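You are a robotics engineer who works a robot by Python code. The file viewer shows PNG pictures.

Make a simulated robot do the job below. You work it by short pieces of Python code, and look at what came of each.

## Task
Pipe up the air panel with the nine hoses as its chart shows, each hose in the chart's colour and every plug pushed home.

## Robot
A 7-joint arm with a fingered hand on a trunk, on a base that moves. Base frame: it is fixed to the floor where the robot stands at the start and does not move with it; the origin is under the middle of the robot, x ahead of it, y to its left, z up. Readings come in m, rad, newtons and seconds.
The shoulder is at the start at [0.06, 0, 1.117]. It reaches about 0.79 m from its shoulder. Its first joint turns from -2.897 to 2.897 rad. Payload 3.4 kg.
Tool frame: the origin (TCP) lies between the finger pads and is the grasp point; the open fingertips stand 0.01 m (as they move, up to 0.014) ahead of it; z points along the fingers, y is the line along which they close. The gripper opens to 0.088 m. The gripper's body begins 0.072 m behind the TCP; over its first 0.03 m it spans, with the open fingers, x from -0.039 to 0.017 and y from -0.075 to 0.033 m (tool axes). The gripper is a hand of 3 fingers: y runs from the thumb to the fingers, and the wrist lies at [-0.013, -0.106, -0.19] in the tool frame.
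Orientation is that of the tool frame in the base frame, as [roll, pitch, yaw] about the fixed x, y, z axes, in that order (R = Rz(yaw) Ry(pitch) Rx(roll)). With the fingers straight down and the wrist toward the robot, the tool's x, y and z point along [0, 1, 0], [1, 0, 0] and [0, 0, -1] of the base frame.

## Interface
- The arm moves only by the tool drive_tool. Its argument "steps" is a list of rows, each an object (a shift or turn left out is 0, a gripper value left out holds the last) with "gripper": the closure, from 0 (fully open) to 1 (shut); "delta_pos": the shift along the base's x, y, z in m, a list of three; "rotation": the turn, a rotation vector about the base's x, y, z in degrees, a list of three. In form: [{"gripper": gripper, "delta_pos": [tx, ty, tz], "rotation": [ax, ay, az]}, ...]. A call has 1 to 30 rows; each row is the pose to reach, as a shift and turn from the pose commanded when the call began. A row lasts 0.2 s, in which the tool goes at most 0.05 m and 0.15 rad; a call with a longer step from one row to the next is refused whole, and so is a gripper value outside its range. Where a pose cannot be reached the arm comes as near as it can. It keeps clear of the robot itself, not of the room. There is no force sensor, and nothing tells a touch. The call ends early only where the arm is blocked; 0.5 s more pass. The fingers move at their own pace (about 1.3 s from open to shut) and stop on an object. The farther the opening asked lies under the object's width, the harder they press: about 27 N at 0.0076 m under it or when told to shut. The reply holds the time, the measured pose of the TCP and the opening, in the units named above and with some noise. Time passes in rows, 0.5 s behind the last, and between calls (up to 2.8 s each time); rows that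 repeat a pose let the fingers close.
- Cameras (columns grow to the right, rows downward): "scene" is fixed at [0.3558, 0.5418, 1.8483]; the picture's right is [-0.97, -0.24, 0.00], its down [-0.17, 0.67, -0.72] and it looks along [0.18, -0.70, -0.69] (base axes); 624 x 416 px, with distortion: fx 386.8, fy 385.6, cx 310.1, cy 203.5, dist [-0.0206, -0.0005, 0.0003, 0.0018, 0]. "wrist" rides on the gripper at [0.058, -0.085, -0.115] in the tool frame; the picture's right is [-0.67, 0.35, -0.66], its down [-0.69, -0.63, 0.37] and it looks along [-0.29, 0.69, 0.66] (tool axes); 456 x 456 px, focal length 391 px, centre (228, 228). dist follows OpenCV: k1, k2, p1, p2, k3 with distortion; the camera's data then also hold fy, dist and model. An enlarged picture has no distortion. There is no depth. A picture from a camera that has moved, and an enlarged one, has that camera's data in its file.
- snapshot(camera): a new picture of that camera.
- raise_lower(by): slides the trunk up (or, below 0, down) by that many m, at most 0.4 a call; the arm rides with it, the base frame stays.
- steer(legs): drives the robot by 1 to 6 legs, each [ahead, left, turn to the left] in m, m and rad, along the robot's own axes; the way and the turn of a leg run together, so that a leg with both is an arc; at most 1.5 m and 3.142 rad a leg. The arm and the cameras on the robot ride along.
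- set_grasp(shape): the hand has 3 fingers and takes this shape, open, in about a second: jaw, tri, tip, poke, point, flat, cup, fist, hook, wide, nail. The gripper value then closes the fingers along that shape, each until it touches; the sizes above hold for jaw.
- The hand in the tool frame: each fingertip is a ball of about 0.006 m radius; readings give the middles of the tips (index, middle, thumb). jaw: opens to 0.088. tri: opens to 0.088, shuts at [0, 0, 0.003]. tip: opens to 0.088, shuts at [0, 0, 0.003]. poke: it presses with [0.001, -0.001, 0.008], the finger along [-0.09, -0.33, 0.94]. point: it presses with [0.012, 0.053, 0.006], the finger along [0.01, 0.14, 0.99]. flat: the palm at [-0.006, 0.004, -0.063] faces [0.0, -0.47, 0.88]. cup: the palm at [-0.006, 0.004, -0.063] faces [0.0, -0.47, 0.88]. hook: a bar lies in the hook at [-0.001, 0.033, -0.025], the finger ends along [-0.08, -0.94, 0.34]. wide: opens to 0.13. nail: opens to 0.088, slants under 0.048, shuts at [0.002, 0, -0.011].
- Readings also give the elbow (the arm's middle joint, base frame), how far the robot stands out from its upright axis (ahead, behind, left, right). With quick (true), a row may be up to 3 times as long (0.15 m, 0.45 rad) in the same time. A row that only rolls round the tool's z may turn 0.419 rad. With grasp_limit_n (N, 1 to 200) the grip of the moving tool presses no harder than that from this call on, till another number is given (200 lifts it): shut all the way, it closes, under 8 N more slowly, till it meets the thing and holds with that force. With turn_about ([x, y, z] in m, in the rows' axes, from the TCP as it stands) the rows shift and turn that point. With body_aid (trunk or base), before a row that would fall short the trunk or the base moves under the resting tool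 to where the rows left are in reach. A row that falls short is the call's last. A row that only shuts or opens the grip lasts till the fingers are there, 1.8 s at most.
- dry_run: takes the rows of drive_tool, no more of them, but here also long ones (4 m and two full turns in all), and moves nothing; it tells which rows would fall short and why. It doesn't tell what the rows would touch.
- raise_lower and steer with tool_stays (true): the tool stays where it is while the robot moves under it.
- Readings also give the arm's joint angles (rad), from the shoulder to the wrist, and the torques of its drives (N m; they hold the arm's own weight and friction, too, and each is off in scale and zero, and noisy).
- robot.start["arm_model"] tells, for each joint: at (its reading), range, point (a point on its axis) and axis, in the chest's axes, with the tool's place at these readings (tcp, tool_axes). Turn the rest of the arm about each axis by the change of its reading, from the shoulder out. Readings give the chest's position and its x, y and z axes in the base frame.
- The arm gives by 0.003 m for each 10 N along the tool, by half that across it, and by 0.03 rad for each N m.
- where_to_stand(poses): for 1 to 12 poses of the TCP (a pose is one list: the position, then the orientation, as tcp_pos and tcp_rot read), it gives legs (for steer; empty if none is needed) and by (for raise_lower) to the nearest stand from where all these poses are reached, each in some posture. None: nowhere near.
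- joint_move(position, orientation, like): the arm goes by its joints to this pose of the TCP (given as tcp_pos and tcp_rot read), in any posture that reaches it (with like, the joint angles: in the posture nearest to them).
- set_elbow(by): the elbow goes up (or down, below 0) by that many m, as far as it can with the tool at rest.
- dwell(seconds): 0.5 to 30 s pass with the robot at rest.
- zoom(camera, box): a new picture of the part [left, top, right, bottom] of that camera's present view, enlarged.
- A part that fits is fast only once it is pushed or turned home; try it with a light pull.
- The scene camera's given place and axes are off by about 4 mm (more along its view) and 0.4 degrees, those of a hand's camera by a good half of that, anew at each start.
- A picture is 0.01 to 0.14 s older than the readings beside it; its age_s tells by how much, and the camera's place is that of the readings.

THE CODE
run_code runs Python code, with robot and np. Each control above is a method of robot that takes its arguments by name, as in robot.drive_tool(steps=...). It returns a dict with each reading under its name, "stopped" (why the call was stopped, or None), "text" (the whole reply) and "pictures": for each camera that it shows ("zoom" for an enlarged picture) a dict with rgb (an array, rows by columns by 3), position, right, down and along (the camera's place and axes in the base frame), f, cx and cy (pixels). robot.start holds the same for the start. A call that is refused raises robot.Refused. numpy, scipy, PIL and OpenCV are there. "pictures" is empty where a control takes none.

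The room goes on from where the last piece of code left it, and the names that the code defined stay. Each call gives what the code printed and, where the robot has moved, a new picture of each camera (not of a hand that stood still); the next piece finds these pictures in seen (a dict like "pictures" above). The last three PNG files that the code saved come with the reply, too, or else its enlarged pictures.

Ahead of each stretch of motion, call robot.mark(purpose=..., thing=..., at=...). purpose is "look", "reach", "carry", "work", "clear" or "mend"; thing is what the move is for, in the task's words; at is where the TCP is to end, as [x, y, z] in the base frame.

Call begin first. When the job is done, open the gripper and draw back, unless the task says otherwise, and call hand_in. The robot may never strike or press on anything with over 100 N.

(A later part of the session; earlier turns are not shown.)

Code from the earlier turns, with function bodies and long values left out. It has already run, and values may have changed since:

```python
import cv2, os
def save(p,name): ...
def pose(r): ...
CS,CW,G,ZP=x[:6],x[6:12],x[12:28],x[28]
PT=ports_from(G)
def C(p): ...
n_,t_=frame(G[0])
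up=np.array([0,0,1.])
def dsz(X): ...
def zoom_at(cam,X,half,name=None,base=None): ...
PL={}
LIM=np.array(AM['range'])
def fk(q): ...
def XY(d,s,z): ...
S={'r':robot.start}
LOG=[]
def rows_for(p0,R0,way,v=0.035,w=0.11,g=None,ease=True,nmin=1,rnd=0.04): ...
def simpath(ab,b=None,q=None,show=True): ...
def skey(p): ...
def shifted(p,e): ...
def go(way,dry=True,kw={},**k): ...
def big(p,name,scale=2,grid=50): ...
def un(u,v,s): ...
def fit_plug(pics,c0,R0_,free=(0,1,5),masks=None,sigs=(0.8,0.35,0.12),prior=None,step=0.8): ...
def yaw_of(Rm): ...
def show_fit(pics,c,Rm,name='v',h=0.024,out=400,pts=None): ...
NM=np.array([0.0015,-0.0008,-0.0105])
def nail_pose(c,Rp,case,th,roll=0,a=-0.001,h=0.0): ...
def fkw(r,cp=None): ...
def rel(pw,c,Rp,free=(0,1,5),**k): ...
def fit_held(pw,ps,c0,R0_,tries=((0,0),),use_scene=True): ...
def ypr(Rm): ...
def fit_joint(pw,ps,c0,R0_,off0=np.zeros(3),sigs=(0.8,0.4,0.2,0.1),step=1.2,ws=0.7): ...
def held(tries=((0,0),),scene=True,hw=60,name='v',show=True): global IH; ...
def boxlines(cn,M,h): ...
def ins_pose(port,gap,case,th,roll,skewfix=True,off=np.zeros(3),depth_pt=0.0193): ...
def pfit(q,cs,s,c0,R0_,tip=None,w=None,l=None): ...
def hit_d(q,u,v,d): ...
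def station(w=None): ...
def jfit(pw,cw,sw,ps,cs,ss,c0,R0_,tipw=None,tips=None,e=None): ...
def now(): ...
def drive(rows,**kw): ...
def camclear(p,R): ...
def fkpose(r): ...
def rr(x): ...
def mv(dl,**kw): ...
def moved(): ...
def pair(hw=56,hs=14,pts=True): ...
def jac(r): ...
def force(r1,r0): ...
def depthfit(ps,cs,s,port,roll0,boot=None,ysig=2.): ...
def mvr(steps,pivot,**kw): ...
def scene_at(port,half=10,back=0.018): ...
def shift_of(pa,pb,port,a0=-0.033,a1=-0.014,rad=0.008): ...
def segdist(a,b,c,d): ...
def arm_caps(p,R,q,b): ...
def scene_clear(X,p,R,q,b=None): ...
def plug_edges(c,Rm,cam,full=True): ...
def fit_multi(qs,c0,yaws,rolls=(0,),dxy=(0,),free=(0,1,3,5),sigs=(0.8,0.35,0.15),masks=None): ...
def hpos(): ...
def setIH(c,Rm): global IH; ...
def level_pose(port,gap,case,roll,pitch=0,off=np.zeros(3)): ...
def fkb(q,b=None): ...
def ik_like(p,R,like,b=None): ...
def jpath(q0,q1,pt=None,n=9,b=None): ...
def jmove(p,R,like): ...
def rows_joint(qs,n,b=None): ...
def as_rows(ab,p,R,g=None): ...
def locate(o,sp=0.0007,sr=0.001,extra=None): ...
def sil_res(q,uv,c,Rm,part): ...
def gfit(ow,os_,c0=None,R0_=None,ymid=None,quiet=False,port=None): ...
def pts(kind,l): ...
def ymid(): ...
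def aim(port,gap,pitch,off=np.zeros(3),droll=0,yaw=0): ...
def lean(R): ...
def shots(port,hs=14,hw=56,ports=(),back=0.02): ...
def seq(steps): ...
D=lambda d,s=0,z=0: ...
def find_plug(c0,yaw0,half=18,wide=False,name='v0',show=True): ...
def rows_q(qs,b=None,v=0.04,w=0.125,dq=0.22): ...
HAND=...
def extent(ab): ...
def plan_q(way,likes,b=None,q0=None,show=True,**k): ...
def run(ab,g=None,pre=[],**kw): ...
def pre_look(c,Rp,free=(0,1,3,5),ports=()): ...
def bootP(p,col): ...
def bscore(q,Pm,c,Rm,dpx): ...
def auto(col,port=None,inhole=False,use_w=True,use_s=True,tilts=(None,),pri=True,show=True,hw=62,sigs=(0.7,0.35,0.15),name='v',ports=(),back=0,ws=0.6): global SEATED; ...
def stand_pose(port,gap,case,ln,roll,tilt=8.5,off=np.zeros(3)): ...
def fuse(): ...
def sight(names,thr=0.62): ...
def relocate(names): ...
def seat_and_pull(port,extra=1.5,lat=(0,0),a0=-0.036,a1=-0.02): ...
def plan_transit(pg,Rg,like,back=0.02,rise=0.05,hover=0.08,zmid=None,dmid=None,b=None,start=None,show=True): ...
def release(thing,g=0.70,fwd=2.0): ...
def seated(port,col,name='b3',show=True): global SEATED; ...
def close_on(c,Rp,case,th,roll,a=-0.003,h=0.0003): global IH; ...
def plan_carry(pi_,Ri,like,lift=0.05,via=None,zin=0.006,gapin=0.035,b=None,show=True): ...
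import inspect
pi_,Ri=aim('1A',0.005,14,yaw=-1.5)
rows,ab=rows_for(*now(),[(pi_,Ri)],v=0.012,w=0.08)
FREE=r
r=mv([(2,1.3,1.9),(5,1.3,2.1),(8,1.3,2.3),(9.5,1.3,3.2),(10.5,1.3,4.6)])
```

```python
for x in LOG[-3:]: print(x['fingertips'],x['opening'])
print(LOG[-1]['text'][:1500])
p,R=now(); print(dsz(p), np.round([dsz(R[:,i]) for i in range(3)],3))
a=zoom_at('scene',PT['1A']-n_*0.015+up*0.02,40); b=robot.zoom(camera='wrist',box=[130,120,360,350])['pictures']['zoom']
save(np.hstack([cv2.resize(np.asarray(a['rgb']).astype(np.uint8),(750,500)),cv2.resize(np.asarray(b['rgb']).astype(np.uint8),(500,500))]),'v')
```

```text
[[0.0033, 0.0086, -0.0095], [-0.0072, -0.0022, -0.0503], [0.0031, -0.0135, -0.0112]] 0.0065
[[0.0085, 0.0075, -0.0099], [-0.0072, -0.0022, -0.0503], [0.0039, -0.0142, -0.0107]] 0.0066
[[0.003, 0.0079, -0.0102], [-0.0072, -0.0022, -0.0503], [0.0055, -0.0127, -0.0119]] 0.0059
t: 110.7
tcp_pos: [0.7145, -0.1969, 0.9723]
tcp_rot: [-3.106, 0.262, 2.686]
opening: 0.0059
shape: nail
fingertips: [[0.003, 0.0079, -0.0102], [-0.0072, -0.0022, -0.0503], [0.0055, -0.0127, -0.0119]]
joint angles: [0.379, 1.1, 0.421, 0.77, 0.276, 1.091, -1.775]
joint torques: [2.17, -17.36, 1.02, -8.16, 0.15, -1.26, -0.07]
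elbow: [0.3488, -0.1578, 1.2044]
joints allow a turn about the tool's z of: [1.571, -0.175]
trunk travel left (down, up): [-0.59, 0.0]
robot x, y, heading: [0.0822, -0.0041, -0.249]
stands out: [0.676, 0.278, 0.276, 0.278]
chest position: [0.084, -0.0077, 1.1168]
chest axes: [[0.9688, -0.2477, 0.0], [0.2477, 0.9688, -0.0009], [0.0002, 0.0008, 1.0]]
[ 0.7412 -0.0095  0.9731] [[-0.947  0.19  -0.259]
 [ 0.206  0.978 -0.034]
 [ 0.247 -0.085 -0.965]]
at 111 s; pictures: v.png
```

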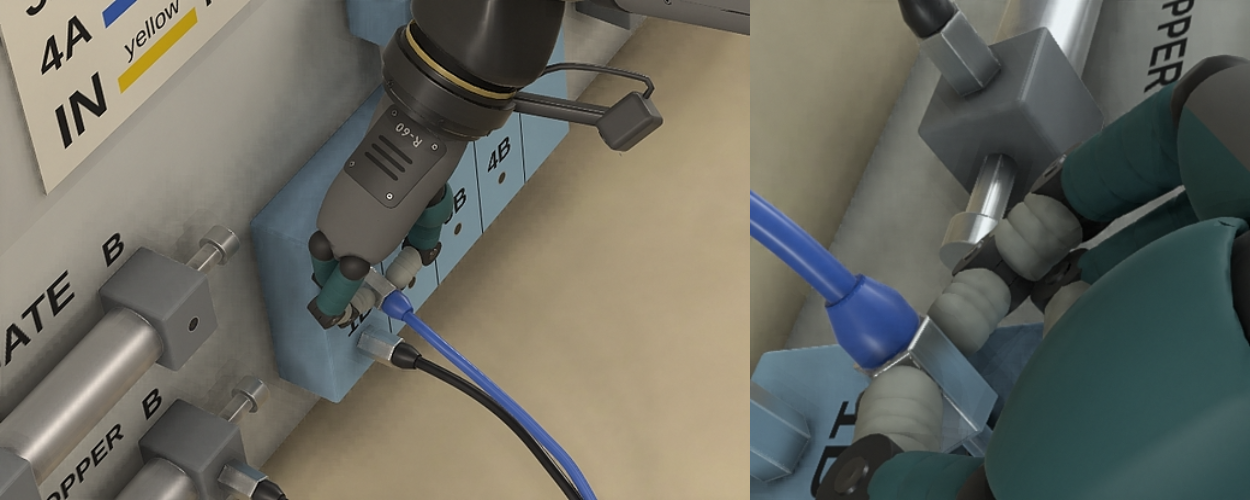

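```python
PIN=np.array([0.004,-0.002,-0.0105])
r=mvr([(0,-1,0.8,[0,0,3.5]),(0,-2.2,1.6,[0,0,7]),(0,-3,2.2,[0,0,10])],PIN); moved(); print(force(r,FREE),r['fingertips'])
relocate(['2A','2B'])
c,Rm=auto('b','1A',tilts=(None,12),inhole=True,pri=False)
```

```text
t 112.2 stopped None tcp dsz [ 0.7412 -0.0112  0.9751] open 0.0041 q [0.304, 1.304, 0.426, 0.368, 0.241, 1.377, -1.871] tq [1.55, -17.38, 0.99, -7.03, 0.27, -0.64, -0.03]
moved fk [ 0.5 -1.9  1.7] tcp [ 0.1 -1.2  2.8]
[ 1.8 -3.3  3.7] [[0.0015, 0.0092, -0.0095], [-0.0072, -0.0022, -0.0503], [0.0079, -0.0116, -0.0087]]
2A 0.63 [ 2.1 -0.6] | 2B 0.84 [ 1.1 -0.1] | 
stand shift [-0.4 -1.1  0.6] [-0.   0.3 -0.9 -1.4  0.9 -0.2 -0.  -0.2  1.2  0.3 -0.9]
plug [ 0.7379 -0.0122  0.9811] ypr [-6.2  6.8  7.2] | in hand [ 2.3 -1.8 -7.5] tilt 8.3 skew -4.6
score 0.73 tip - port [ 3.   0.3 -0. ] scene off [-0.  -0.1  0. ] lean 14.9
at 112 s; pictures: scene, wrist, v.png
```

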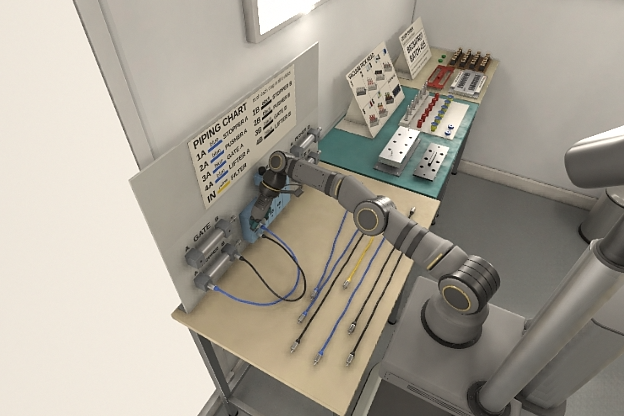

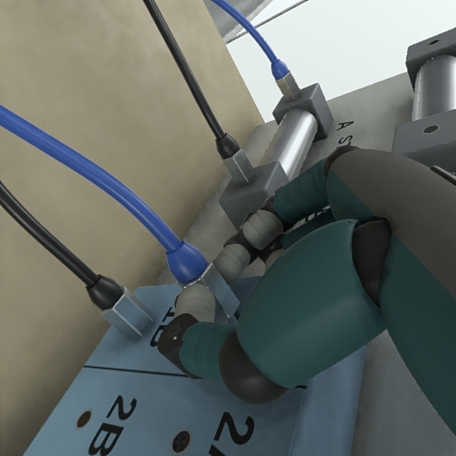

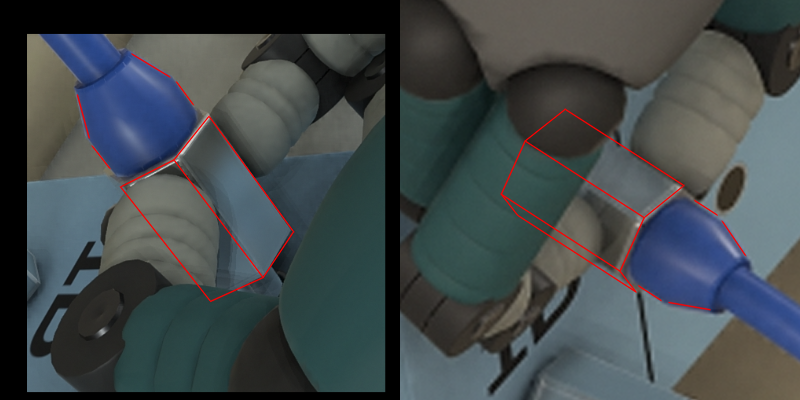

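```python
for x in LOG:
    if 'fingertips' in x and x.get('shape')=='nail':
        p,R=pose(x); f=np.array(x['fingertips'])*1000
        print(x['t'],np.round(dsz(p)*1000,1),'A' if R[:,0]@n_>0 else 'B',x['opening'],f[0],f[2],'dist',np.linalg.norm(f[0]-f[2]).round(1),x['joint torques'][5])
q=np.array(S['r']['joint angles']); x,Rx,pts_,ax=fk(q); print(np.linalg.norm(pts_[5]-pts_[1]),LIM)
```

```text
16.0 [595.7 236.2 908.6] B 0.0787 [ 0.8 46.1  3.9] [  0.  -47.3   2.6] dist 93.4 0.42
17.8 [595.7 236.2 908.5] B 0.0271 [  2.3  18.8 -10. ] [  0.6 -20.5 -11. ] dist 39.3 0.43
19.3 [596.3 241.6 859.4] A 0.0272 [  1.8  20.  -10.1] [  1.3 -21.3 -11.3] dist 41.3 0.49
21.5 [597.4 242.5 859.3] A 0.0095 [ 2.5  9.1 -9. ] [  2.3 -15.4 -10.8] dist 24.6 0.08
22.9 [594.7 240.9 891.9] A 0.0079 [ 2.5  9.1 -9. ] [  2.3 -15.4 -10.8] dist 24.6 0.35
24.2 [596.6 241.6 925.2] A 0.007 [  2.7   8.6 -10.1] [  2.3 -15.4 -10.8] dist 24.0 0.31
27.9 [703.4 102.9 940. ] A 0.0071 [  2.7   8.6 -10.1] [  2.3 -15.4 -10.8] dist 24.0 0.04
29.4 [735.1  96.8 936. ] A 0.0071 [  2.7   8.6 -10.1] [  2.3 -15.4 -10.8] dist 24.0 0.05
31.0 [742.1  97.8 934.3] A 0.0071 [  2.7   8.6 -10.1] [  2.3 -15.4 -10.8] dist 24.0 1.07
32.4 [743.8  98.2 935.2] A 0.0055 [  2.7   8.6 -10.1] [  0.9 -12.3 -11.2] dist 21.0 2.05
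33.1 [745.9  97.  936.6] A 0.0053 [  2.7   8.6 -10.1] [  0.5 -13.1 -11. ] dist 21.8 2.32
34.0 [746.5  98.2 937.5] A 0.0052 [  2.7   8.6 -10.1] [  1.2 -12.6 -10.6] dist 21.3 2.45
34.8 [749.4  98.9 938.3] A 0.0054 [  2.7   8.6 -10.1] [  1.2 -12.6 -10.6] dist 21.3 3.05
35.6 [749.7  98.9 938.5] A 0.0053 [  2.7   8.6 -10.1] [  1.2 -12.6 -10.6] dist 21.3 3.52
36.8 [747.7  99.3 936.9] A 0.0043 [  2.7   8.6 -10.1] [  2.9 -13.4 -11. ] dist 22.0 -1.23
37.7 [747.5  98.4 937.7] A 0.0217 [  1.4  16.4 -10.2] [  2.  -19.9 -10.7] dist 36.3 0.17
41.3 [ 625.9 -174.5  990. ] A 0.0279 [ 1.2 20.5 -9.9] [  0.1 -20.1 -11.7] dist 40.7 0.21
43.6 [ 599.  -290.5  868.8] B 0.0261 [  0.5  19.3 -10.9] [  0.9 -19.7 -11.4] dist 39.0 0.05
46.8 [ 602.4 -287.9  860.8] B 0.0109 [  1.3  10.  -11. ] [  1.3 -13.2 -11.3] dist 23.2 0.23
49.4 [ 600.8 -286.3  906.1] B 0.0089 [  2.4   9.4 -11.2] [  4.3 -12.5 -10.7] dist 22.0 0.24
53.8 [710.  -15.3 924. ] B 0.0074 [  5.4   7.9 -10.8] [  3.1 -12.6 -10.5] dist 20.6 0.17
55.8 [726.2 -12.5 923.1] B 0.0079 [ 3.9  9.4 -9.9] [  3.6 -13.2  -9.9] dist 22.6 0.27
57.4 [739.5 -10.7 919. ] B 0.0072 [  1.9   9.  -10.2] [  3.2 -11.3 -11.6] dist 20.4 0.03
59.6 [747.2 -12.1 920.9] B 0.006 [ 3.2  8.1 -9.8] [  4.5 -11.9 -12.2] dist 20.2 -3.76
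61.1 [747.8 -13.7 921.6] B 0.0057 [  2.5   8.1 -10.2] [  4.6 -11.9 -11.8] dist 20.2 -1.01
62.0 [748.4 -15.2 923.3] B 0.0052 [  2.5   8.1 -10.2] [  4.6 -11.9 -11.8] dist 20.2 -1.4
63.0 [749.9 -14.7 923.9] B 0.0054 [ 2.7  8.7 -9.9] [  5.  -10.3 -11.5] dist 19.2 -2.65
64.1 [752.6 -13.2 922.8] B 0.0054 [ 2.7  8.7 -9.9] [  5.  -10.3 -11.5] dist 19.2 -5.32
65.1 [752.4 -14.3 923.8] B 0.005 [ 2.7  8.7 -9.9] [  3.8 -10.  -11.4] dist 18.8 -0.29
68.4 [744.7 -15.3 924.6] B 0.0075 [  2.5  10.4 -10.2] [  1.9 -12.2 -11.6] dist 22.7 -0.26
69.6 [748.  -15.1 924.9] B 0.0075 [  2.5  10.4 -10.2] [  2.2 -11.9 -11.8] dist 22.4 -2.41
70.5 [751.2 -15.7 926. ] B 0.0079 [  2.5  10.4 -10.2] [  5.1 -11.8 -12.1] dist 22.4 -3.67
71.6 [748.  -16.3 924.1] B 0.0066 [ 1.8 10.  -9.3] [  1.7 -12.2 -12.4] dist 22.4 1.22
72.1 [748.2 -16.2 924.1] B 0.0067 [ 2.9  9.9 -8.2] [  1.7 -12.2 -12.4] dist 22.5 0.81
73.3 [748.5 -14.4 923.8] B 0.0273 [  0.6  19.1 -10.5] [  0.5 -19.7 -12.6] dist 38.9 0.05
78.8 [626.8 161.2 868. ] B 0.0268 [  0.6  19.1 -10.5] [  0.5 -19.7 -12.6] dist 38.9 -0.17
81.3 [626.2 159.5 859. ] B 0.0092 [ 2.4  8.9 -9.7] [  1.5 -14.1 -12. ] dist 23.1 -0.08
82.9 [626.8 157.8 894.4] B 0.0073 [ 3.6  9.3 -9.7] [  2.3 -13.2 -10.8] dist 22.6 -0.04
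87.7 [706.  225.1 936.1] A 0.0072 [ 2.6  8.  -9.4] [  4.2 -12.9 -12.1] dist 21.1 -0.12
89.1 [729.5 220.5 938.3] A 0.0064 [ 3.6  8.8 -9. ] [  3.  -11.9 -12.8] dist 21.1 -0.16
90.4 [736.2 219.7 937.5] A 0.0063 [ 2.8  9.2 -8.3] [  3.  -11.9 -12.8] dist 21.6 -1.47
92.0 [746.2 218.5 939.3] A 0.0063 [ 2.8  9.2 -8.3] [ -1.4 -12.3 -11.7] dist 22.2 -3.6
93.0 [749.3 219.8 939.2] A 0.0063 [ 3.   9.  -8.7] [ -1.7 -10.9 -12.1] dist 20.7 -4.0
93.7 [749.6 219.5 938.2] A 0.0062 [ 3.   9.  -8.7] [ -1.7 -10.9 -12.1] dist 20.7 -4.72
94.8 [747.3 219.  939.5] A 0.0049 [ 3.   9.  -8.7] [ -0.1 -12.1 -11.7] dist 21.5 1.23
95.7 [744.3 219.6 936.8] A 0.023 [  1.9  17.6 -10.3] [  0.2 -19.5 -11.1] dist 37.1 -0.26
101.0 [ 634.2 -188.7  867.8] B 0.027 [ 1.3 19.5 -9.9] [  0.6 -19.7 -11.6] dist 39.2 -0.26
103.3 [ 632.9 -185.   860.2] B 0.0094 [  3.6   8.9 -10.7] [  2.1 -14.4 -11.7] dist 23.4 -0.1
107.1 [714.5 -11.4 971.9] B 0.0065 [ 3.3  8.6 -9.5] [  3.1 -13.5 -11.2] dist 22.2 -0.07
109.1 [731.4 -14.8 971.6] B 0.0066 [ 8.5  7.5 -9.9] [  3.9 -14.2 -10.7] dist 22.2 -0.06
110.7 [741.1 -10.  972.3] B 0.0059 [  3.    7.9 -10.2] [  5.5 -12.7 -11.9] dist 20.8 -1.26
112.2 [741.2 -11.2 975.1] B 0.0041 [ 1.5  9.2 -9.5] [  7.9 -11.6  -8.7] dist 21.8 -0.64
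0.5739486606648706 [[-2.8623  2.8623]
 [-1.4661  2.0595]
 [-2.5656  2.5656]
 [ 0.0349  2.5656]
 [-2.8623  2.8623]
 [-2.0071  2.0071]
 [-3.002   3.002 ]]
at 112 s; pictures: none, as the robot has not moved
```

```python
r=mvr([(0,-1,0.9,t_*-2),(0.3,-2,1.8,t_*-4),(0.6,-2.7,2.4,t_*-6)],PIN); moved(); print(force(r,FREE),r['fingertips'])
relocate(['2A','2B'])
c,Rm=auto('b','1A',tilts=(None,18),inhole=True,pri=False)
```

```text
t 113.2 stopped None tcp dsz [ 0.7417 -0.0118  0.9775] open 0.003 q [0.417, 1.117, 0.473, 0.756, 0.279, 1.138, -1.995] tq [3.52, -19.4, 1.73, -9.0, 0.47, -1.69, -0.23]
moved fk [-0.3 -1.4  2.5] tcp [ 0.6 -0.6  2.4]
[ 5.1 -5.7  6.9] [[0.0015, 0.0092, -0.0095], [-0.0072, -0.0022, -0.0503], [0.0058, -0.0117, -0.0118]]
2A 0.83 [0.2 1.3] | 2B 0.84 [-0.1  1.6] | 
stand shift [-0.6 -0.2 -0.6] [-0.7  0.7  0.  -0.6 -0.9 -0.1 -0.9  0.   0.4 -0.1 -0.4 -0.8 -0.8]
plug [ 0.7378 -0.0135  0.9828] ypr [-3.5  1.3  0.3] | in hand [ 1.4 -1.2 -6.9] tilt 19.3 skew -1.7
score 0.7 tip - port [ 3.  -0.1 -0. ] scene off [-0.2 -0.2  0.1] lean 20.6
at 113 s; pictures: scene, wrist, v.png
```

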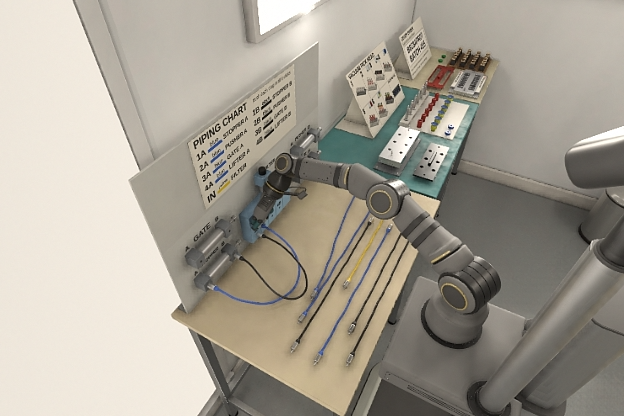

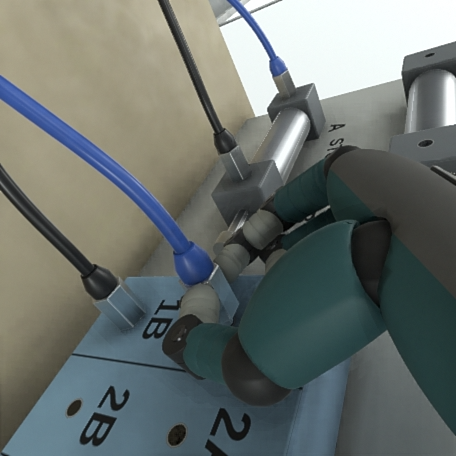

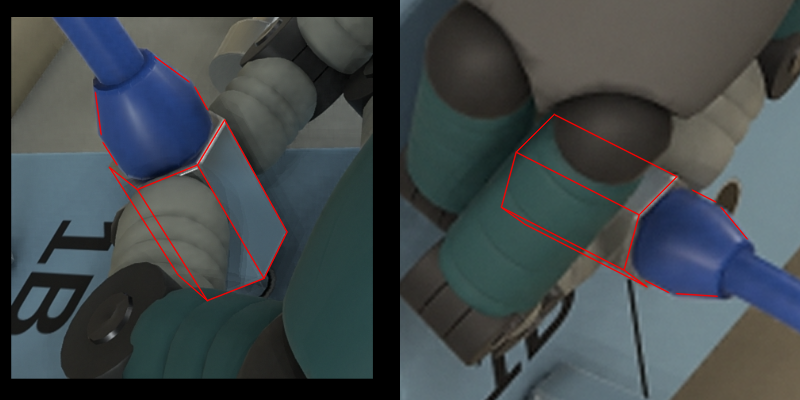

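```python
r=mv([(3,-0.2,-0.5),(6,-0.4,-0.9),(9,-0.4,-1.1),(11.5,-0.4,-1.2)]); moved(); print(force(r,FREE),r['fingertips'])
relocate(['2A','2B'])
c,Rm=auto('b','1A',inhole=True,pri=False,back=0.002)
```

```text
t 114.7 stopped None tcp dsz [ 0.7472 -0.0144  0.9772] open 0.0031 q [0.38, 1.189, 0.463, 0.616, 0.267, 1.199, -1.976] tq [3.01, -20.07, 1.81, -10.82, 0.63, -3.54, -0.44]
moved fk [ 8.1 -1.8 -0.9] tcp [ 5.4 -2.6 -0.3]
[14.6 -5.8  5.7] [[0.0026, 0.0099, -0.0085], [-0.0072, -0.0022, -0.0503], [0.0047, -0.0112, -0.0111]]
2A 0.83 [0.2 1.1] | 2B 0.85 [0.1 1.7] | 
stand shift [-1.1 -0.6 -0.1] [-0.1 -0.  -0.  -0.2 -1.7 -0.4 -0.2  0.1  0.1  0.1  1.5  1.2 -0.2]
plug [ 0.7438 -0.0138  0.9828] ypr [-3.1  2.2 -1.8] | in hand [ 1.9 -0.8 -6.8] tilt 18.5 skew -1.5
score 0.74 tip - port [ 9.1 -0.3  0.2] scene off [ 0.  -0.1  0.1] lean 20.7
at 115 s; pictures: scene, wrist, v.png
```

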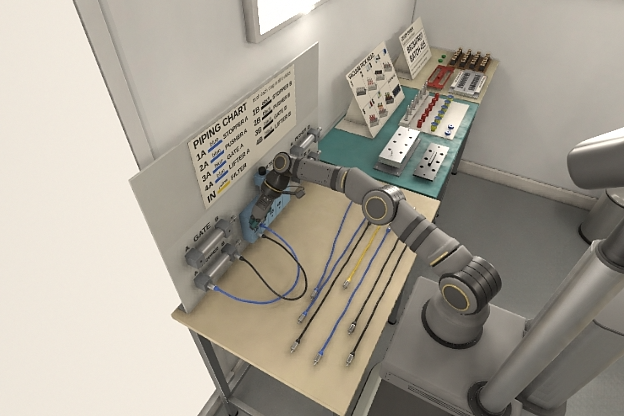

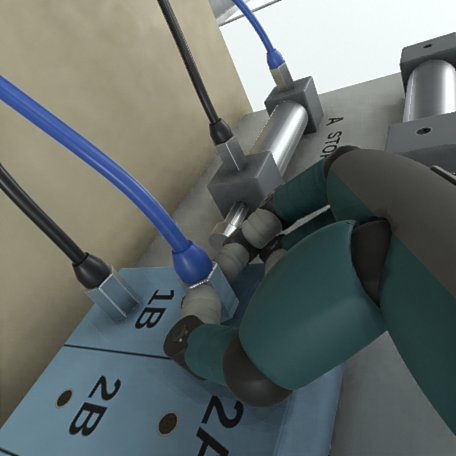

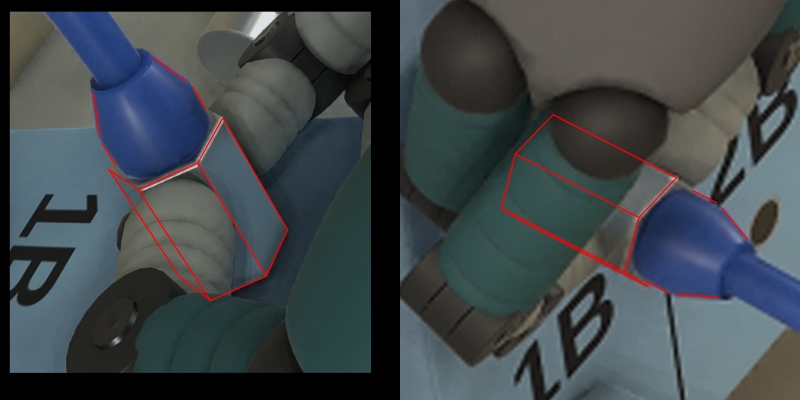

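```python
ok=seat_and_pull('1A',extra=2.2,lat=(0.5,-0.5))
print(ok)
c,Rp=find_plug(XY(0.476,0.228,ZP),PL['k2L'][1],wide=True)
```

```text
t 115.7 stopped None tcp dsz [ 0.7495 -0.0134  0.9757] open 0.0038 q [0.363, 1.223, 0.461, 0.552, 0.262, 1.229, -1.976] tq [3.16, -21.16, 1.82, -12.69, 0.82, -5.69, -0.49]
press [24.9 -6.5  5. ] (array([-0.13,  0.37]), np.float64(0.995))
t 116.8 stopped None tcp dsz [ 0.7462 -0.0147  0.9761] open 0.0026 q [0.417, 1.126, 0.473, 0.74, 0.278, 1.138, -1.997] tq [1.97, -16.01, 1.2, -4.36, 0.0, 1.37, 0.26]
pull [-8.8 -2.8  3.6] (array([-1.97,  3.43]), np.float64(0.843))
True
plug on table [0.4777 0.2253 0.8686] [90. -0.  0.] 0.47
at 117 s; pictures: scene, wrist, v.png, v0.png
```

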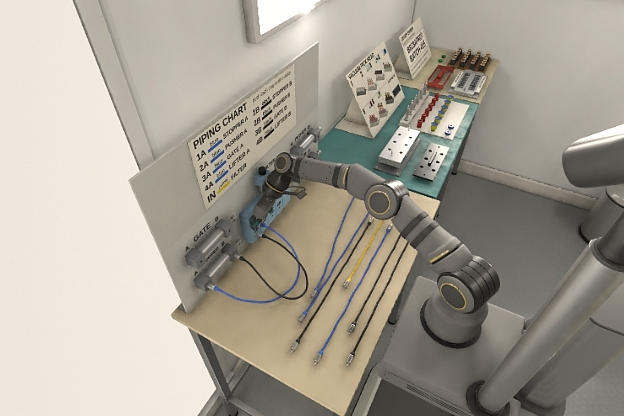

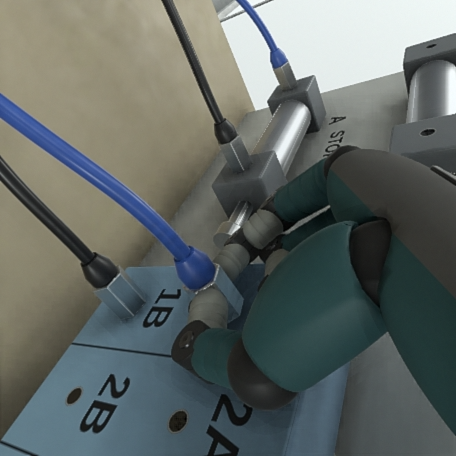

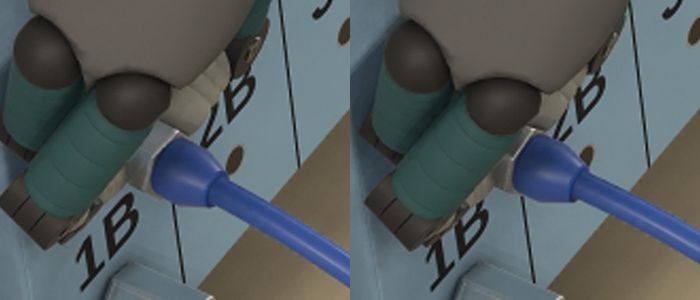

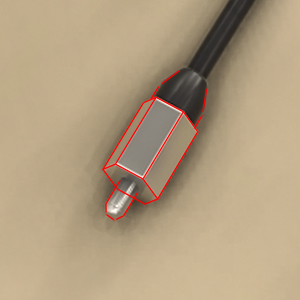

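```python
cK,RK=c,Rp
relocate(['2A','2B'])
c,Rm=auto('b','1A',inhole=True,pri=False,back=-0.001,tilts=(None,25))
for k in PL: print(k,np.round(dsz(PL[k][0]),3),end='; ')
```

```text
2A 0.82 [-0.1 -0.7] | 2B 0.83 [-0.  -1.2] | 
stand shift [0.7 0.3 0.2] [-0.2 -0.1  0.2  0.2  1.   0.2  0.2 -0.1 -0.1 -0.1 -1.  -0.7 -0.3]
plug [ 0.7433 -0.0151  0.9823] ypr [ 2.3  3.8 -8.8] | in hand [-0.2  0.  -6.9] tilt 17.0 skew 4.3
score 0.73 tip - port [8.6 0.1 0.3] scene off [ 0.1 -0.1  0.2] lean 20.9
b1L [0.625 0.16  0.868]; k1L [0.587 0.239 0.868]; b2L [0.537 0.061 0.868]; b3L [0.501 0.145 0.868]; k2L [0.477 0.225 0.868]; yL [ 0.441 -0.016  0.868]; b4L [0.409 0.224 0.868]; k3L [0.367 0.107 0.868]; k4L [0.336 0.187 0.868]; b1R [ 0.654 -0.357  0.868]; k1R [ 0.586 -0.279  0.868]; b2R [ 0.585 -0.455  0.868]; b3R [ 0.499 -0.373  0.868]; k2R [ 0.476 -0.293  0.868]; yR [ 0.443 -0.355  0.868]; b4R [ 0.408 -0.294  0.868]; k3R [ 0.365 -0.412  0.868]; k4R [ 0.333 -0.331  0.868];
at 117 s; pictures: v.png
```

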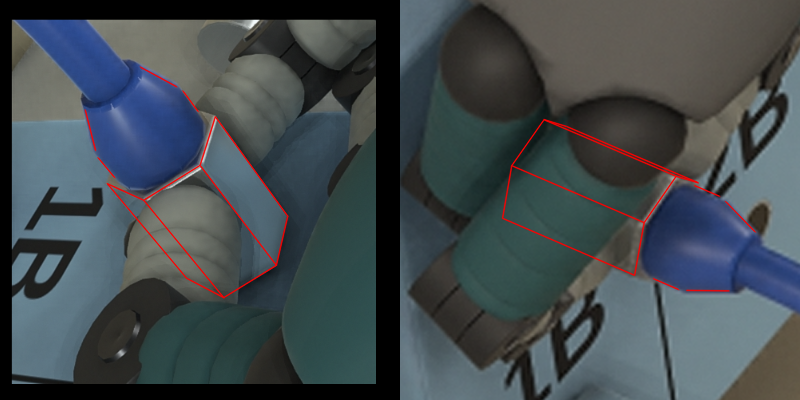

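```python
q0=np.array(S['r']['joint angles'])
def multi_ik(p,R,b=None,n=40,seed=0):
    rg=np.random.default_rng(seed); out=[]
    for i in range(n):
        lk=np.array([rg.uniform(-1,1),rg.uniform(0.2,1.1),rg.uniform(-0.8,0.8),rg.uniform(0.8,2.2),rg.uniform(-1.2,1.2),rg.uniform(-0.5,1.6),rg.uniform(-2.8,2.8)])
        q,e=ik_like(p,R,lk,b)
        if e<1e-3 and not any(np.abs(q-o).max()<0.35 for o in out): out.append(q)
    return out
for case in 'AB':
    pg,Rg=nail_pose(cK,RK,case,21,roll=-2 if case=='A' else 2,a=-0.003,h=0.009)
    print(case,'pick'); 
    for q in sorted(multi_ik(pg,Rg,n=16),key=lambda q:np.abs(q-q0).sum())[:5]: print('  ',np.round(q,2),np.round(dsz(fkb(q)[2][3]),3) )
    for ln,ro in ((22,25),(22,0)) if case=='A' else ((22,0),(22,-10),(25,-5)):
        pi_,Ri=stand_pose('GAB',-0.016,case,ln,ro,tilt=ln)
        q,e=ik_like(pi_,Ri,np.array([-0.3,1,0,1,-0.6,1,2.2] if case=='A' else [0.35,0.9,0.2,1.2,0.5,1.0,-2.3])); P_=fkb(q)[2]
        print('  ins',ln,ro,np.round(q,2),round(e,4),'sw',np.linalg.norm(P_[5]-P_[1]).round(3),camclear(pi_,Ri).round(3))
print(HAND)
```

```text
A pick
   [ 0.47  0.82  0.94  2.42  0.55 -0.73 -0.43] [ 0.337 -0.05   1.279]
   [ 0.07  0.57  0.56  2.42  0.38 -0.59  0.02] [0.309 0.025 1.319]
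   [-0.07  0.53  0.43  2.42 -2.82  0.57 -3.  ] [0.3   0.043 1.324]
   [-0.45  0.49  0.06  2.42  0.15 -0.53  0.46] [0.278 0.086 1.33 ]
   [-1.25  0.64 -0.72  2.42  2.86  0.55 -1.92] [0.218 0.178 1.309]
  ins 22 25 [-0.15  0.91  0.11  0.78 -0.41  1.22  2.08] 0.0001 sw 0.554 [0.78  0.126 1.208]
  ins 22 0 [-0.36  1.11 -0.08  0.53 -0.67  1.43  2.1 ] 0.0001 sw 0.569 [0.78  0.189 1.181]
B pick
   [ 0.09  1.05  0.61  1.43  0.02  1.33 -2.86] [0.382 0.015 1.222]
   [ 0.34  1.3   1.06  1.43 -0.44  1.39 -2.57] [ 0.393 -0.04   1.168]
   [-0.7   1.02 -0.54  1.43  0.89  1.58  2.9 ] [0.334 0.158 1.227]
  ins 22 0 [ 0.13  1.03  0.21  0.65  0.52  1.19 -1.87] 0.0 sw 0.563 [0.667 0.005 1.135]
  ins 22 -10 [ 0.03  1.02  0.12  0.6   0.41  1.2  -1.8 ] 0.0002 sw 0.566 [0.667 0.021 1.15 ]
  ins 25 -5 [ 0.1   0.95  0.18  0.77  0.48  1.09 -1.9 ] 0.0 sw 0.555 [0.663 0.012 1.137]
[((0.002, 0.014, -0.0105), 0.008), ((0.002, -0.018, -0.011), 0.008), ((0.001, -0.036, -0.011), 0.009), ((0.003, 0.032, -0.035), 0.009), ((-0.008, 0.003, -0.028), 0.008), ((-0.005, 0.013, -0.07), 0.018), ((0, -0.038, -0.06), 0.014), ((-0.013, -0.055, -0.122), 0.034), ((-0.013, -0.106, -0.19), 0.045), ((np.float64(0.061), np.float64(-0.092), np.float64(-0.122)), 0.016)]
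at 117 s; pictures: none, as the robot has not moved
```

```python
pg,Rg=nail_pose(cK,RK,'B',21,roll=0,a=-0.003,h=0.009)
ab=plan_transit(pg,Rg,[0.25,1.15,0.85,1.43,-0.2,1.36,-2.68],zmid=1.02,dmid=0.61)
p,R=now(); d=robot.dry_run(steps=as_rows(ab,p,R)); print(d['text']); simpath(ab)
print(NM)
```

```text
16 rows; postures [[0.53, 0.86, 0.51, 1.07, 0.33, 1.08, -2.01], [0.41, 0.85, 0.76, 1.22, 0.11, 1.36, -2.27], [0.3, 0.97, 0.95, 1.5, -0.15, 1.41, -2.65], [0.25, 1.14, 0.86, 1.47, -0.23, 1.29, -2.71]]
 front [0.741 0.703 0.697 0.693 0.683 0.665 0.641 0.629] 
 low [0.993 1.02  1.019 1.018 1.001 0.976 0.955 0.888]
[[0.736, -0.015, 0.992], [0.692, 0.022, 1.02], [0.66, 0.075, 1.018], [0.624, 0.12, 1.018], [0.585, 0.158, 1.0], [0.542, 0.191, 0.975], [0.498, 0.217, 0.954], [0.478, 0.228, 0.887]]
every row is in reach
fingertips at the last pose, as now bent (base frame): [[0.505, 0.097, 0.878], [0.515, 0.087, 0.921], [0.525, 0.09, 0.882]]
end q [ 0.42  1.42  1.23  1.46 -0.65  1.42 -2.45] err 0.0002 elbow [ 0.3922 -0.0586  1.1422] wrist [0.5827 0.1713 1.0501] sw 0.472 margin [2.35 0.64 1.34 0.77 2.21 0.55 0.54]
[ 0.0015 -0.0008 -0.0105]
at 117 s; pictures: scene, wrist
```

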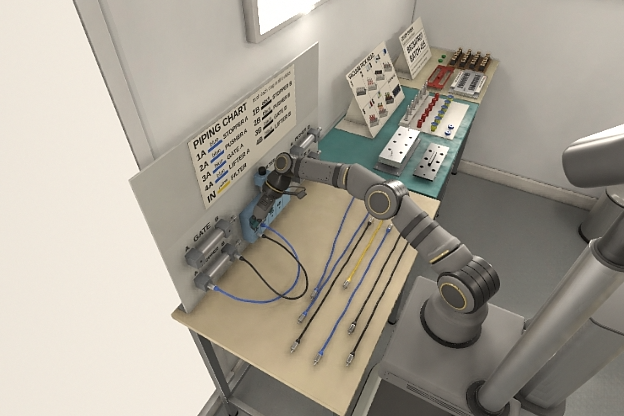

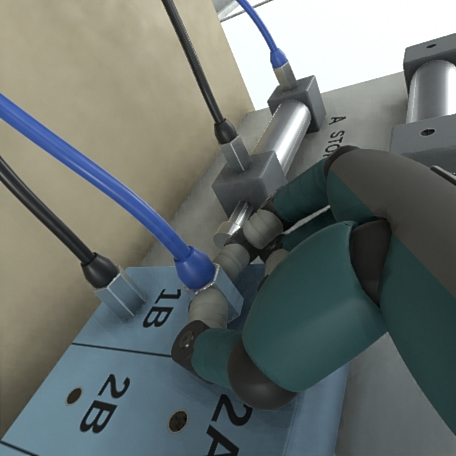

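```python
release('blue hose, plug in 1A',fwd=3.0)
ab=plan_transit(pg,Rg,[0.25,1.15,0.85,1.43,-0.2,1.36,-2.68],zmid=1.02,dmid=0.61,show=False)
robot.mark(purpose='reach',thing='black hose, plug for GATE B',at=[float(a) for a in pg])
r=run(ab); fuse()
c2,R2=pre_look(cK,RK)
seated('1A','b')
```

```text
t 117.8 stopped None tcp dsz [ 0.7452 -0.0164  0.9786] open 0.0232 q [0.414, 1.133, 0.471, 0.721, 0.276, 1.148, -1.991] tq [-0.28, -14.03, 1.92, -4.94, 0.36, 0.01, 0.01]
t 122.4 stopped None tcp dsz [0.4776 0.2306 0.8678] open 0.027 q [0.159, 1.075, 0.721, 1.454, -0.089, 1.279, -2.798] tq [-0.2, -11.56, 3.6, -3.21, 0.27, 0.37, 0.0]
  err mm [2.7 1.5 1. ] [ 0.8  3.2 -0.5] deg [ 0.1 -0.2 -0.3]
plug [0.4771 0.2255 0.8686] [1.309 0.    0.007] 0.37 tips mm [[-0.1, 17.9, 8.2], [-1.3, -21.1, 11.6]]
1A depth 8.1 yaw,pitch [2.2 3.6] score 0.59
at 122 s; pictures: scene, wrist, v.png, b3.png
```

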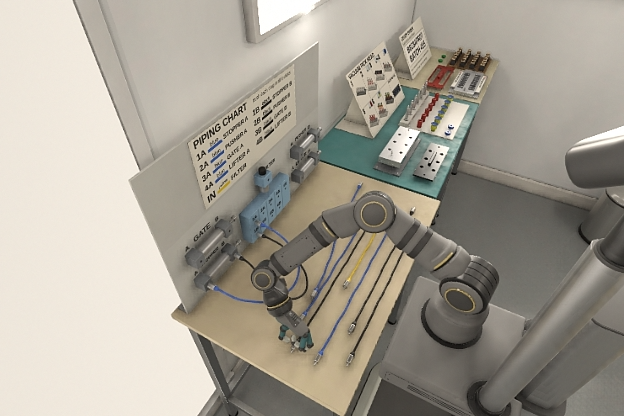

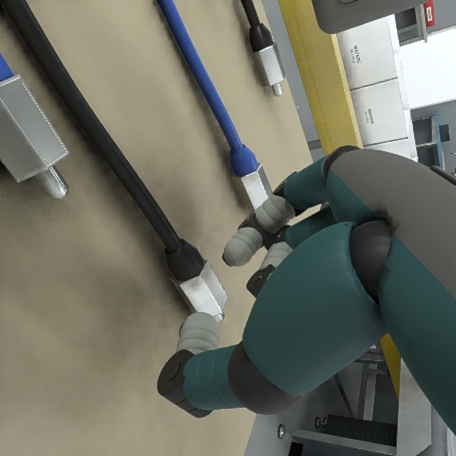

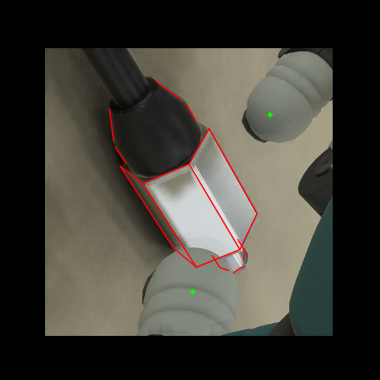

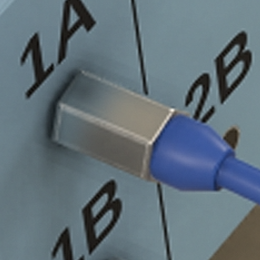

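```python
r=close_on(c2,R2,'B',21,0,a=-0.0035)
c,Rm=auto('k',pri=False,use_s=True)
pi_,Ri=stand_pose('GAB',0.02,'B',19,-5,tilt=7)
ab=plan_carry(pi_,Ri,[0.15,0.95,0.25,0.9,0.45,1.1,-1.95],via=[0.575,0.175,1.0])
print(scene_clear(PT['GAB']-n_*0.03,pi_,Ri,ik_like(pi_,Ri,np.array([0.15,0.95,0.25,0.9,0.45,1.1,-1.95]))[0]))
```

```text
t 124.8 stopped None tcp dsz [0.478  0.2247 0.8594] open 0.0104 q [0.159, 1.093, 0.71, 1.454, -0.096, 1.272, -2.803] tq [-0.1, -11.69, 3.07, -2.9, 0.15, 0.29, 0.01]
[[0.0034, 0.0086, -0.0101], [-0.0073, -0.0026, -0.0461], [0.0015, -0.0142, -0.0124]] err [ 1.8 -1.4 -1.1] [ 1.7 -2.4 -0.2]
plug [0.4806 0.2241 0.8675] ypr [91.6 -1.6  4.7] | in hand [-1.9 -2.5 -8.5] tilt 22.5 skew 1.9
17 rows; postures [[0.19, 0.98, 0.76, 1.49, -0.05, 1.35, -2.77], [0.21, 0.7, 0.54, 1.4, 0.25, 1.25, -2.3], [0.18, 0.65, 0.26, 1.27, 0.49, 0.99, -1.91], [0.14, 0.82, 0.23, 1.0, 0.45, 1.07, -1.86]]
 front [0.63  0.637 0.648 0.655 0.66  0.667 0.673 0.686 0.723] 
 low [0.875 0.921 0.944 0.972 1.    1.01  1.023 1.041 1.038]
[[0.481, 0.224, 0.882], [0.497, 0.216, 0.929], [0.526, 0.202, 0.952], [0.554, 0.187, 0.98], [0.581, 0.171, 1.009], [0.613, 0.152, 1.019], [0.645, 0.128, 1.032], [0.676, 0.102, 1.05], [0.715, 0.097, 1.047]]
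-0.013600895425566134
at 125 s; pictures: scene, wrist, v.png
```

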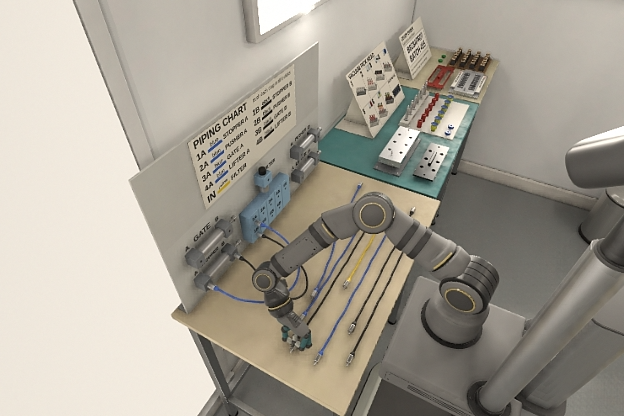

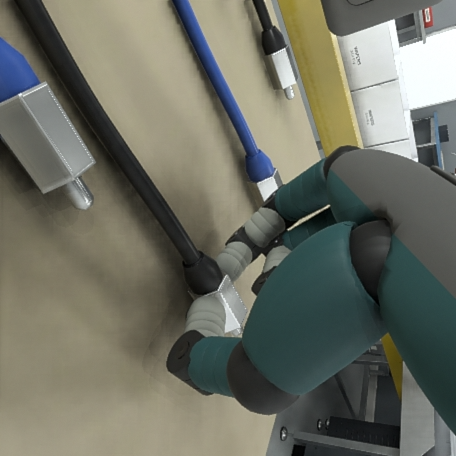

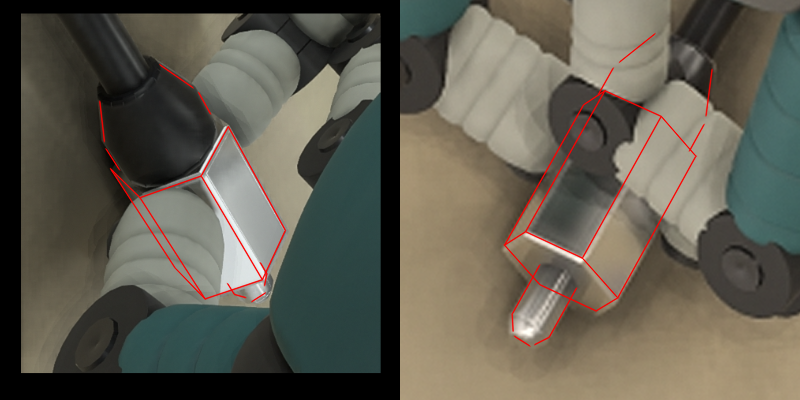

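```python
LB=np.array([0.2,0.95,0.3,0.9,0.45,1.1,-1.95])
for ro in (0,5,10,15):
    pi_,Ri=stand_pose('GAB',0.003,'B',18,ro,tilt=7); q,e=ik_like(pi_,Ri,LB); P_=fkb(q)[2]
    print(ro,round(scene_clear(PT['GAB']-n_*0.03,pi_,Ri,q),4),np.round(q,2),np.linalg.norm(P_[5]-P_[1]).round(3))
pi_,Ri=stand_pose('GAB',0.016,'B',18,8,tilt=7)
ab=plan_carry(pi_,Ri,LB,via=[0.575,0.175,1.0])
robot.mark(purpose='carry',thing='black hose, plug for GATE B',at=[float(a) for a in pi_])
r=run(ab,g=1.0,grasp_limit_n=27)
relocate(['GAB','GAA','1A','2A','3A','2B','3B'])
c,Rm=auto('k','GAB',tilts=(3,9,15))
```

```text
0 0.0015 [ 0.17  0.97  0.29  0.77  0.45  1.18 -1.83] 0.555
5 0.0016 [ 0.21  0.99  0.33  0.78  0.51  1.18 -1.87] 0.554
10 0.0019 [ 0.26  1.01  0.38  0.79  0.57  1.18 -1.9 ] 0.554
15 0.0023 [ 0.3   1.03  0.42  0.8   0.62  1.19 -1.94] 0.553
17 rows; postures [[0.19, 0.98, 0.76, 1.49, -0.05, 1.35, -2.77], [0.31, 0.74, 0.61, 1.41, 0.32, 1.25, -2.36], [0.34, 0.73, 0.4, 1.24, 0.63, 1.04, -2.0], [0.27, 0.9, 0.36, 0.96, 0.58, 1.12, -1.93]]
 front [0.63  0.638 0.65  0.659 0.665 0.673 0.679 0.693 0.729] 
 low [0.875 0.922 0.946 0.974 1.001 1.012 1.024 1.039 1.035]
[[0.481, 0.224, 0.882], [0.497, 0.217, 0.93], [0.525, 0.203, 0.954], [0.553, 0.188, 0.982], [0.581, 0.17, 1.009], [0.615, 0.152, 1.021], [0.648, 0.129, 1.034], [0.681, 0.102, 1.051], [0.719, 0.098, 1.048]]
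t 129.2 stopped None tcp dsz [0.7197 0.101  1.0427] open 0.0059 q [0.354, 0.942, 0.562, 0.949, 0.396, 1.096, -1.854] tq [0.31, -13.85, 2.84, -4.7, 0.52, -0.08, -0.01]
  err mm [0.  1.3 2. ] [-0.2 -0.4  3.3] deg [0.  0.2 0. ]
GAB 0.0 [-0.4 -5.5] | GAA 0.33 [3.1 0.1] | 
stand shift [-0.1 -0.7  0.5] [-0.4 -1.   0.8  0.   0.   0.   0.5  1.1 -0.9]
plug [0.7191 0.0983 1.0494] ypr [-5.9 19.  14.3] | in hand [-1.7 -2.5 -7.7] tilt -1.8 skew -2.9
score 0.47 tip - port [-16.9  -0.7   4.3] scene off [-0.1  0.1 -0.1] lean 17.8
at 129 s; pictures: scene, wrist, v.png
```

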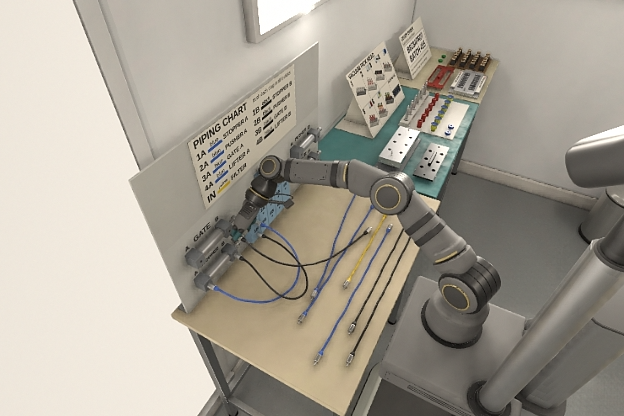

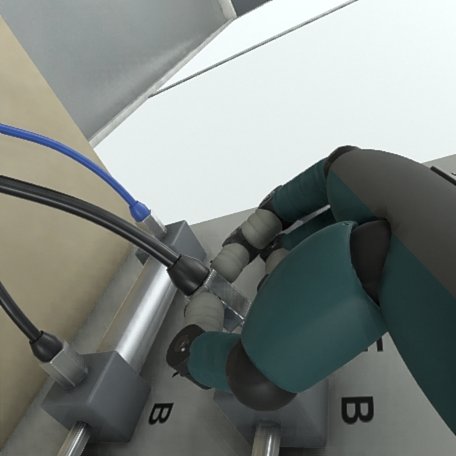

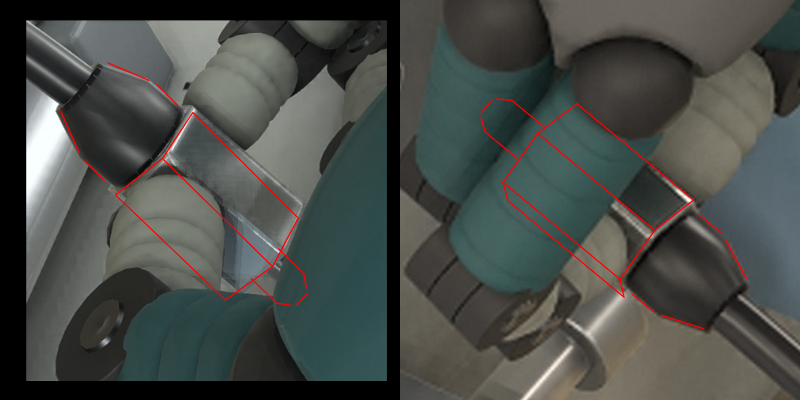

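```python
src=inspect.getsource(auto)
src=src.replace("""            a=IH[1][:,0]; sx=np.sign(a[0]); a2=np.array([sx*np.cos(np.radians(tl)),a[1],np.sin(np.radians(tl))]); R0_=R@Rot.align_vectors([a2],[a])[0].as_matrix()@IH[1]
""","""            a=IH[1][:,0]; sx=np.sign(a[0]); sk=a[1]; dr=0
            if isinstance(tl,tuple): sk=np.sin(np.radians(tl[1])); dr=tl[2] if len(tl)>2 else 0; tl=tl[0]
            a2=np.array([sx*np.cos(np.radians(tl)),sk,np.sin(np.radians(tl))]); R0_=R@Rot.align_vectors([a2],[a])[0].as_matrix()@IH[1]@Rot.from_rotvec([np.radians(dr),0,0]).as_matrix()
""").replace("        if best is None or so.fun<best[0]","        if len(tilts)>2: print(round(-so.fun,2),ypr(un_(x)[1]),end='; ')\n        if best is None or so.fun<best[0]")
AUTO_SRC=src; exec(src)
import time; t0=time.time()
c,Rm=auto('k','GAB',tilts=((0,5,0),(-4,2,-10),(3,8,-10),(0,0,-20),(5,3,10),(-3,8,-20)))
print(time.time()-t0)
```

```text
0.55 [-4.1 23.7 12.7]; 0.53 [-5.3 22.4  3.4]; 0.49 [-4.9 18.5  5.6]; 0.51 [-5.7 18.9  3.2]; 0.51 [-6.2 19.2 63. ]; 0.51 [-5.7 18.9  3.1]; plug [0.7192 0.0988 1.0504] ypr [-4.1 23.7 12.7] | in hand [-2.1 -1.9 -8.6] tilt -6.1 skew -0.5
score 0.55 tip - port [-17.2   0.3   6.9] scene off [ 0.  -0.1  0.1] lean 17.8
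49.08991479873657
at 129 s; pictures: v.png
```

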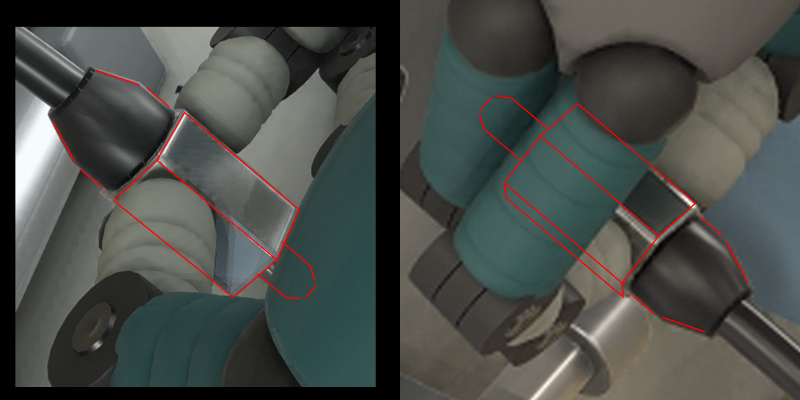

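```python
pi_,Ri=aim('GAB',0.0045,22.5,yaw=-1.5,off=XY(0,0,-0.0008))
print(dsz(pi_),lean(Ri))
rows,ab=rows_for(*now(),[(pi_,Ri)],v=0.008,w=0.08); simpath(ab)
r=run(ab); FREE=r
relocate(['GAA','1A'])
c,Rm=auto('k','GAB',tilts=(None,(-8,2,0)))
show_fit([C(shifted(S['pw'],S['e'])),C(S['ps'])],[c,c+S['o']],[Rm,Rm],out=640,h=0.022,name='v')
```

```text
[0.7321 0.1007 1.0346] 16.4
end q [ 0.28  1.09  0.55  0.68  0.32  1.24 -1.82] err 0.0001 elbow [ 0.3821 -0.0324  1.2113] wrist [ 0.6945 -0.0289  1.2055] sw 0.562 margin [2.52 0.97 2.   0.64 2.48 0.77 1.15]
t 130.5 stopped None tcp dsz [0.7298 0.1017 1.0321] open 0.0054 q [0.283, 1.059, 0.532, 0.742, 0.351, 1.206, -1.831] tq [-0.28, -13.87, 1.93, -4.89, 0.41, -0.02, 0.06]
  err mm [-1.6  0.7 -2.8] [-2.3  1.  -2.5] deg [-0.2 -0.1 -0.1]
GAA 0.0 [5.5 5.5] | 
stand shift [-0.3  0.1  0.1] [-0.4  0.3  0.2  0.   0.   0.   0.5 -0.4 -0.2]
plug [0.7294 0.0982 1.0407] ypr [-0.5 21.9 11. ] | in hand [-1.7 -2.2 -8.9] tilt -5.2 skew 0.3
score 0.51 tip - port [-6.6  0.8 -3.3] scene off [ 0.4 -0.2  0.3] lean 16.5
at 130 s; pictures: scene, wrist, v.png
```

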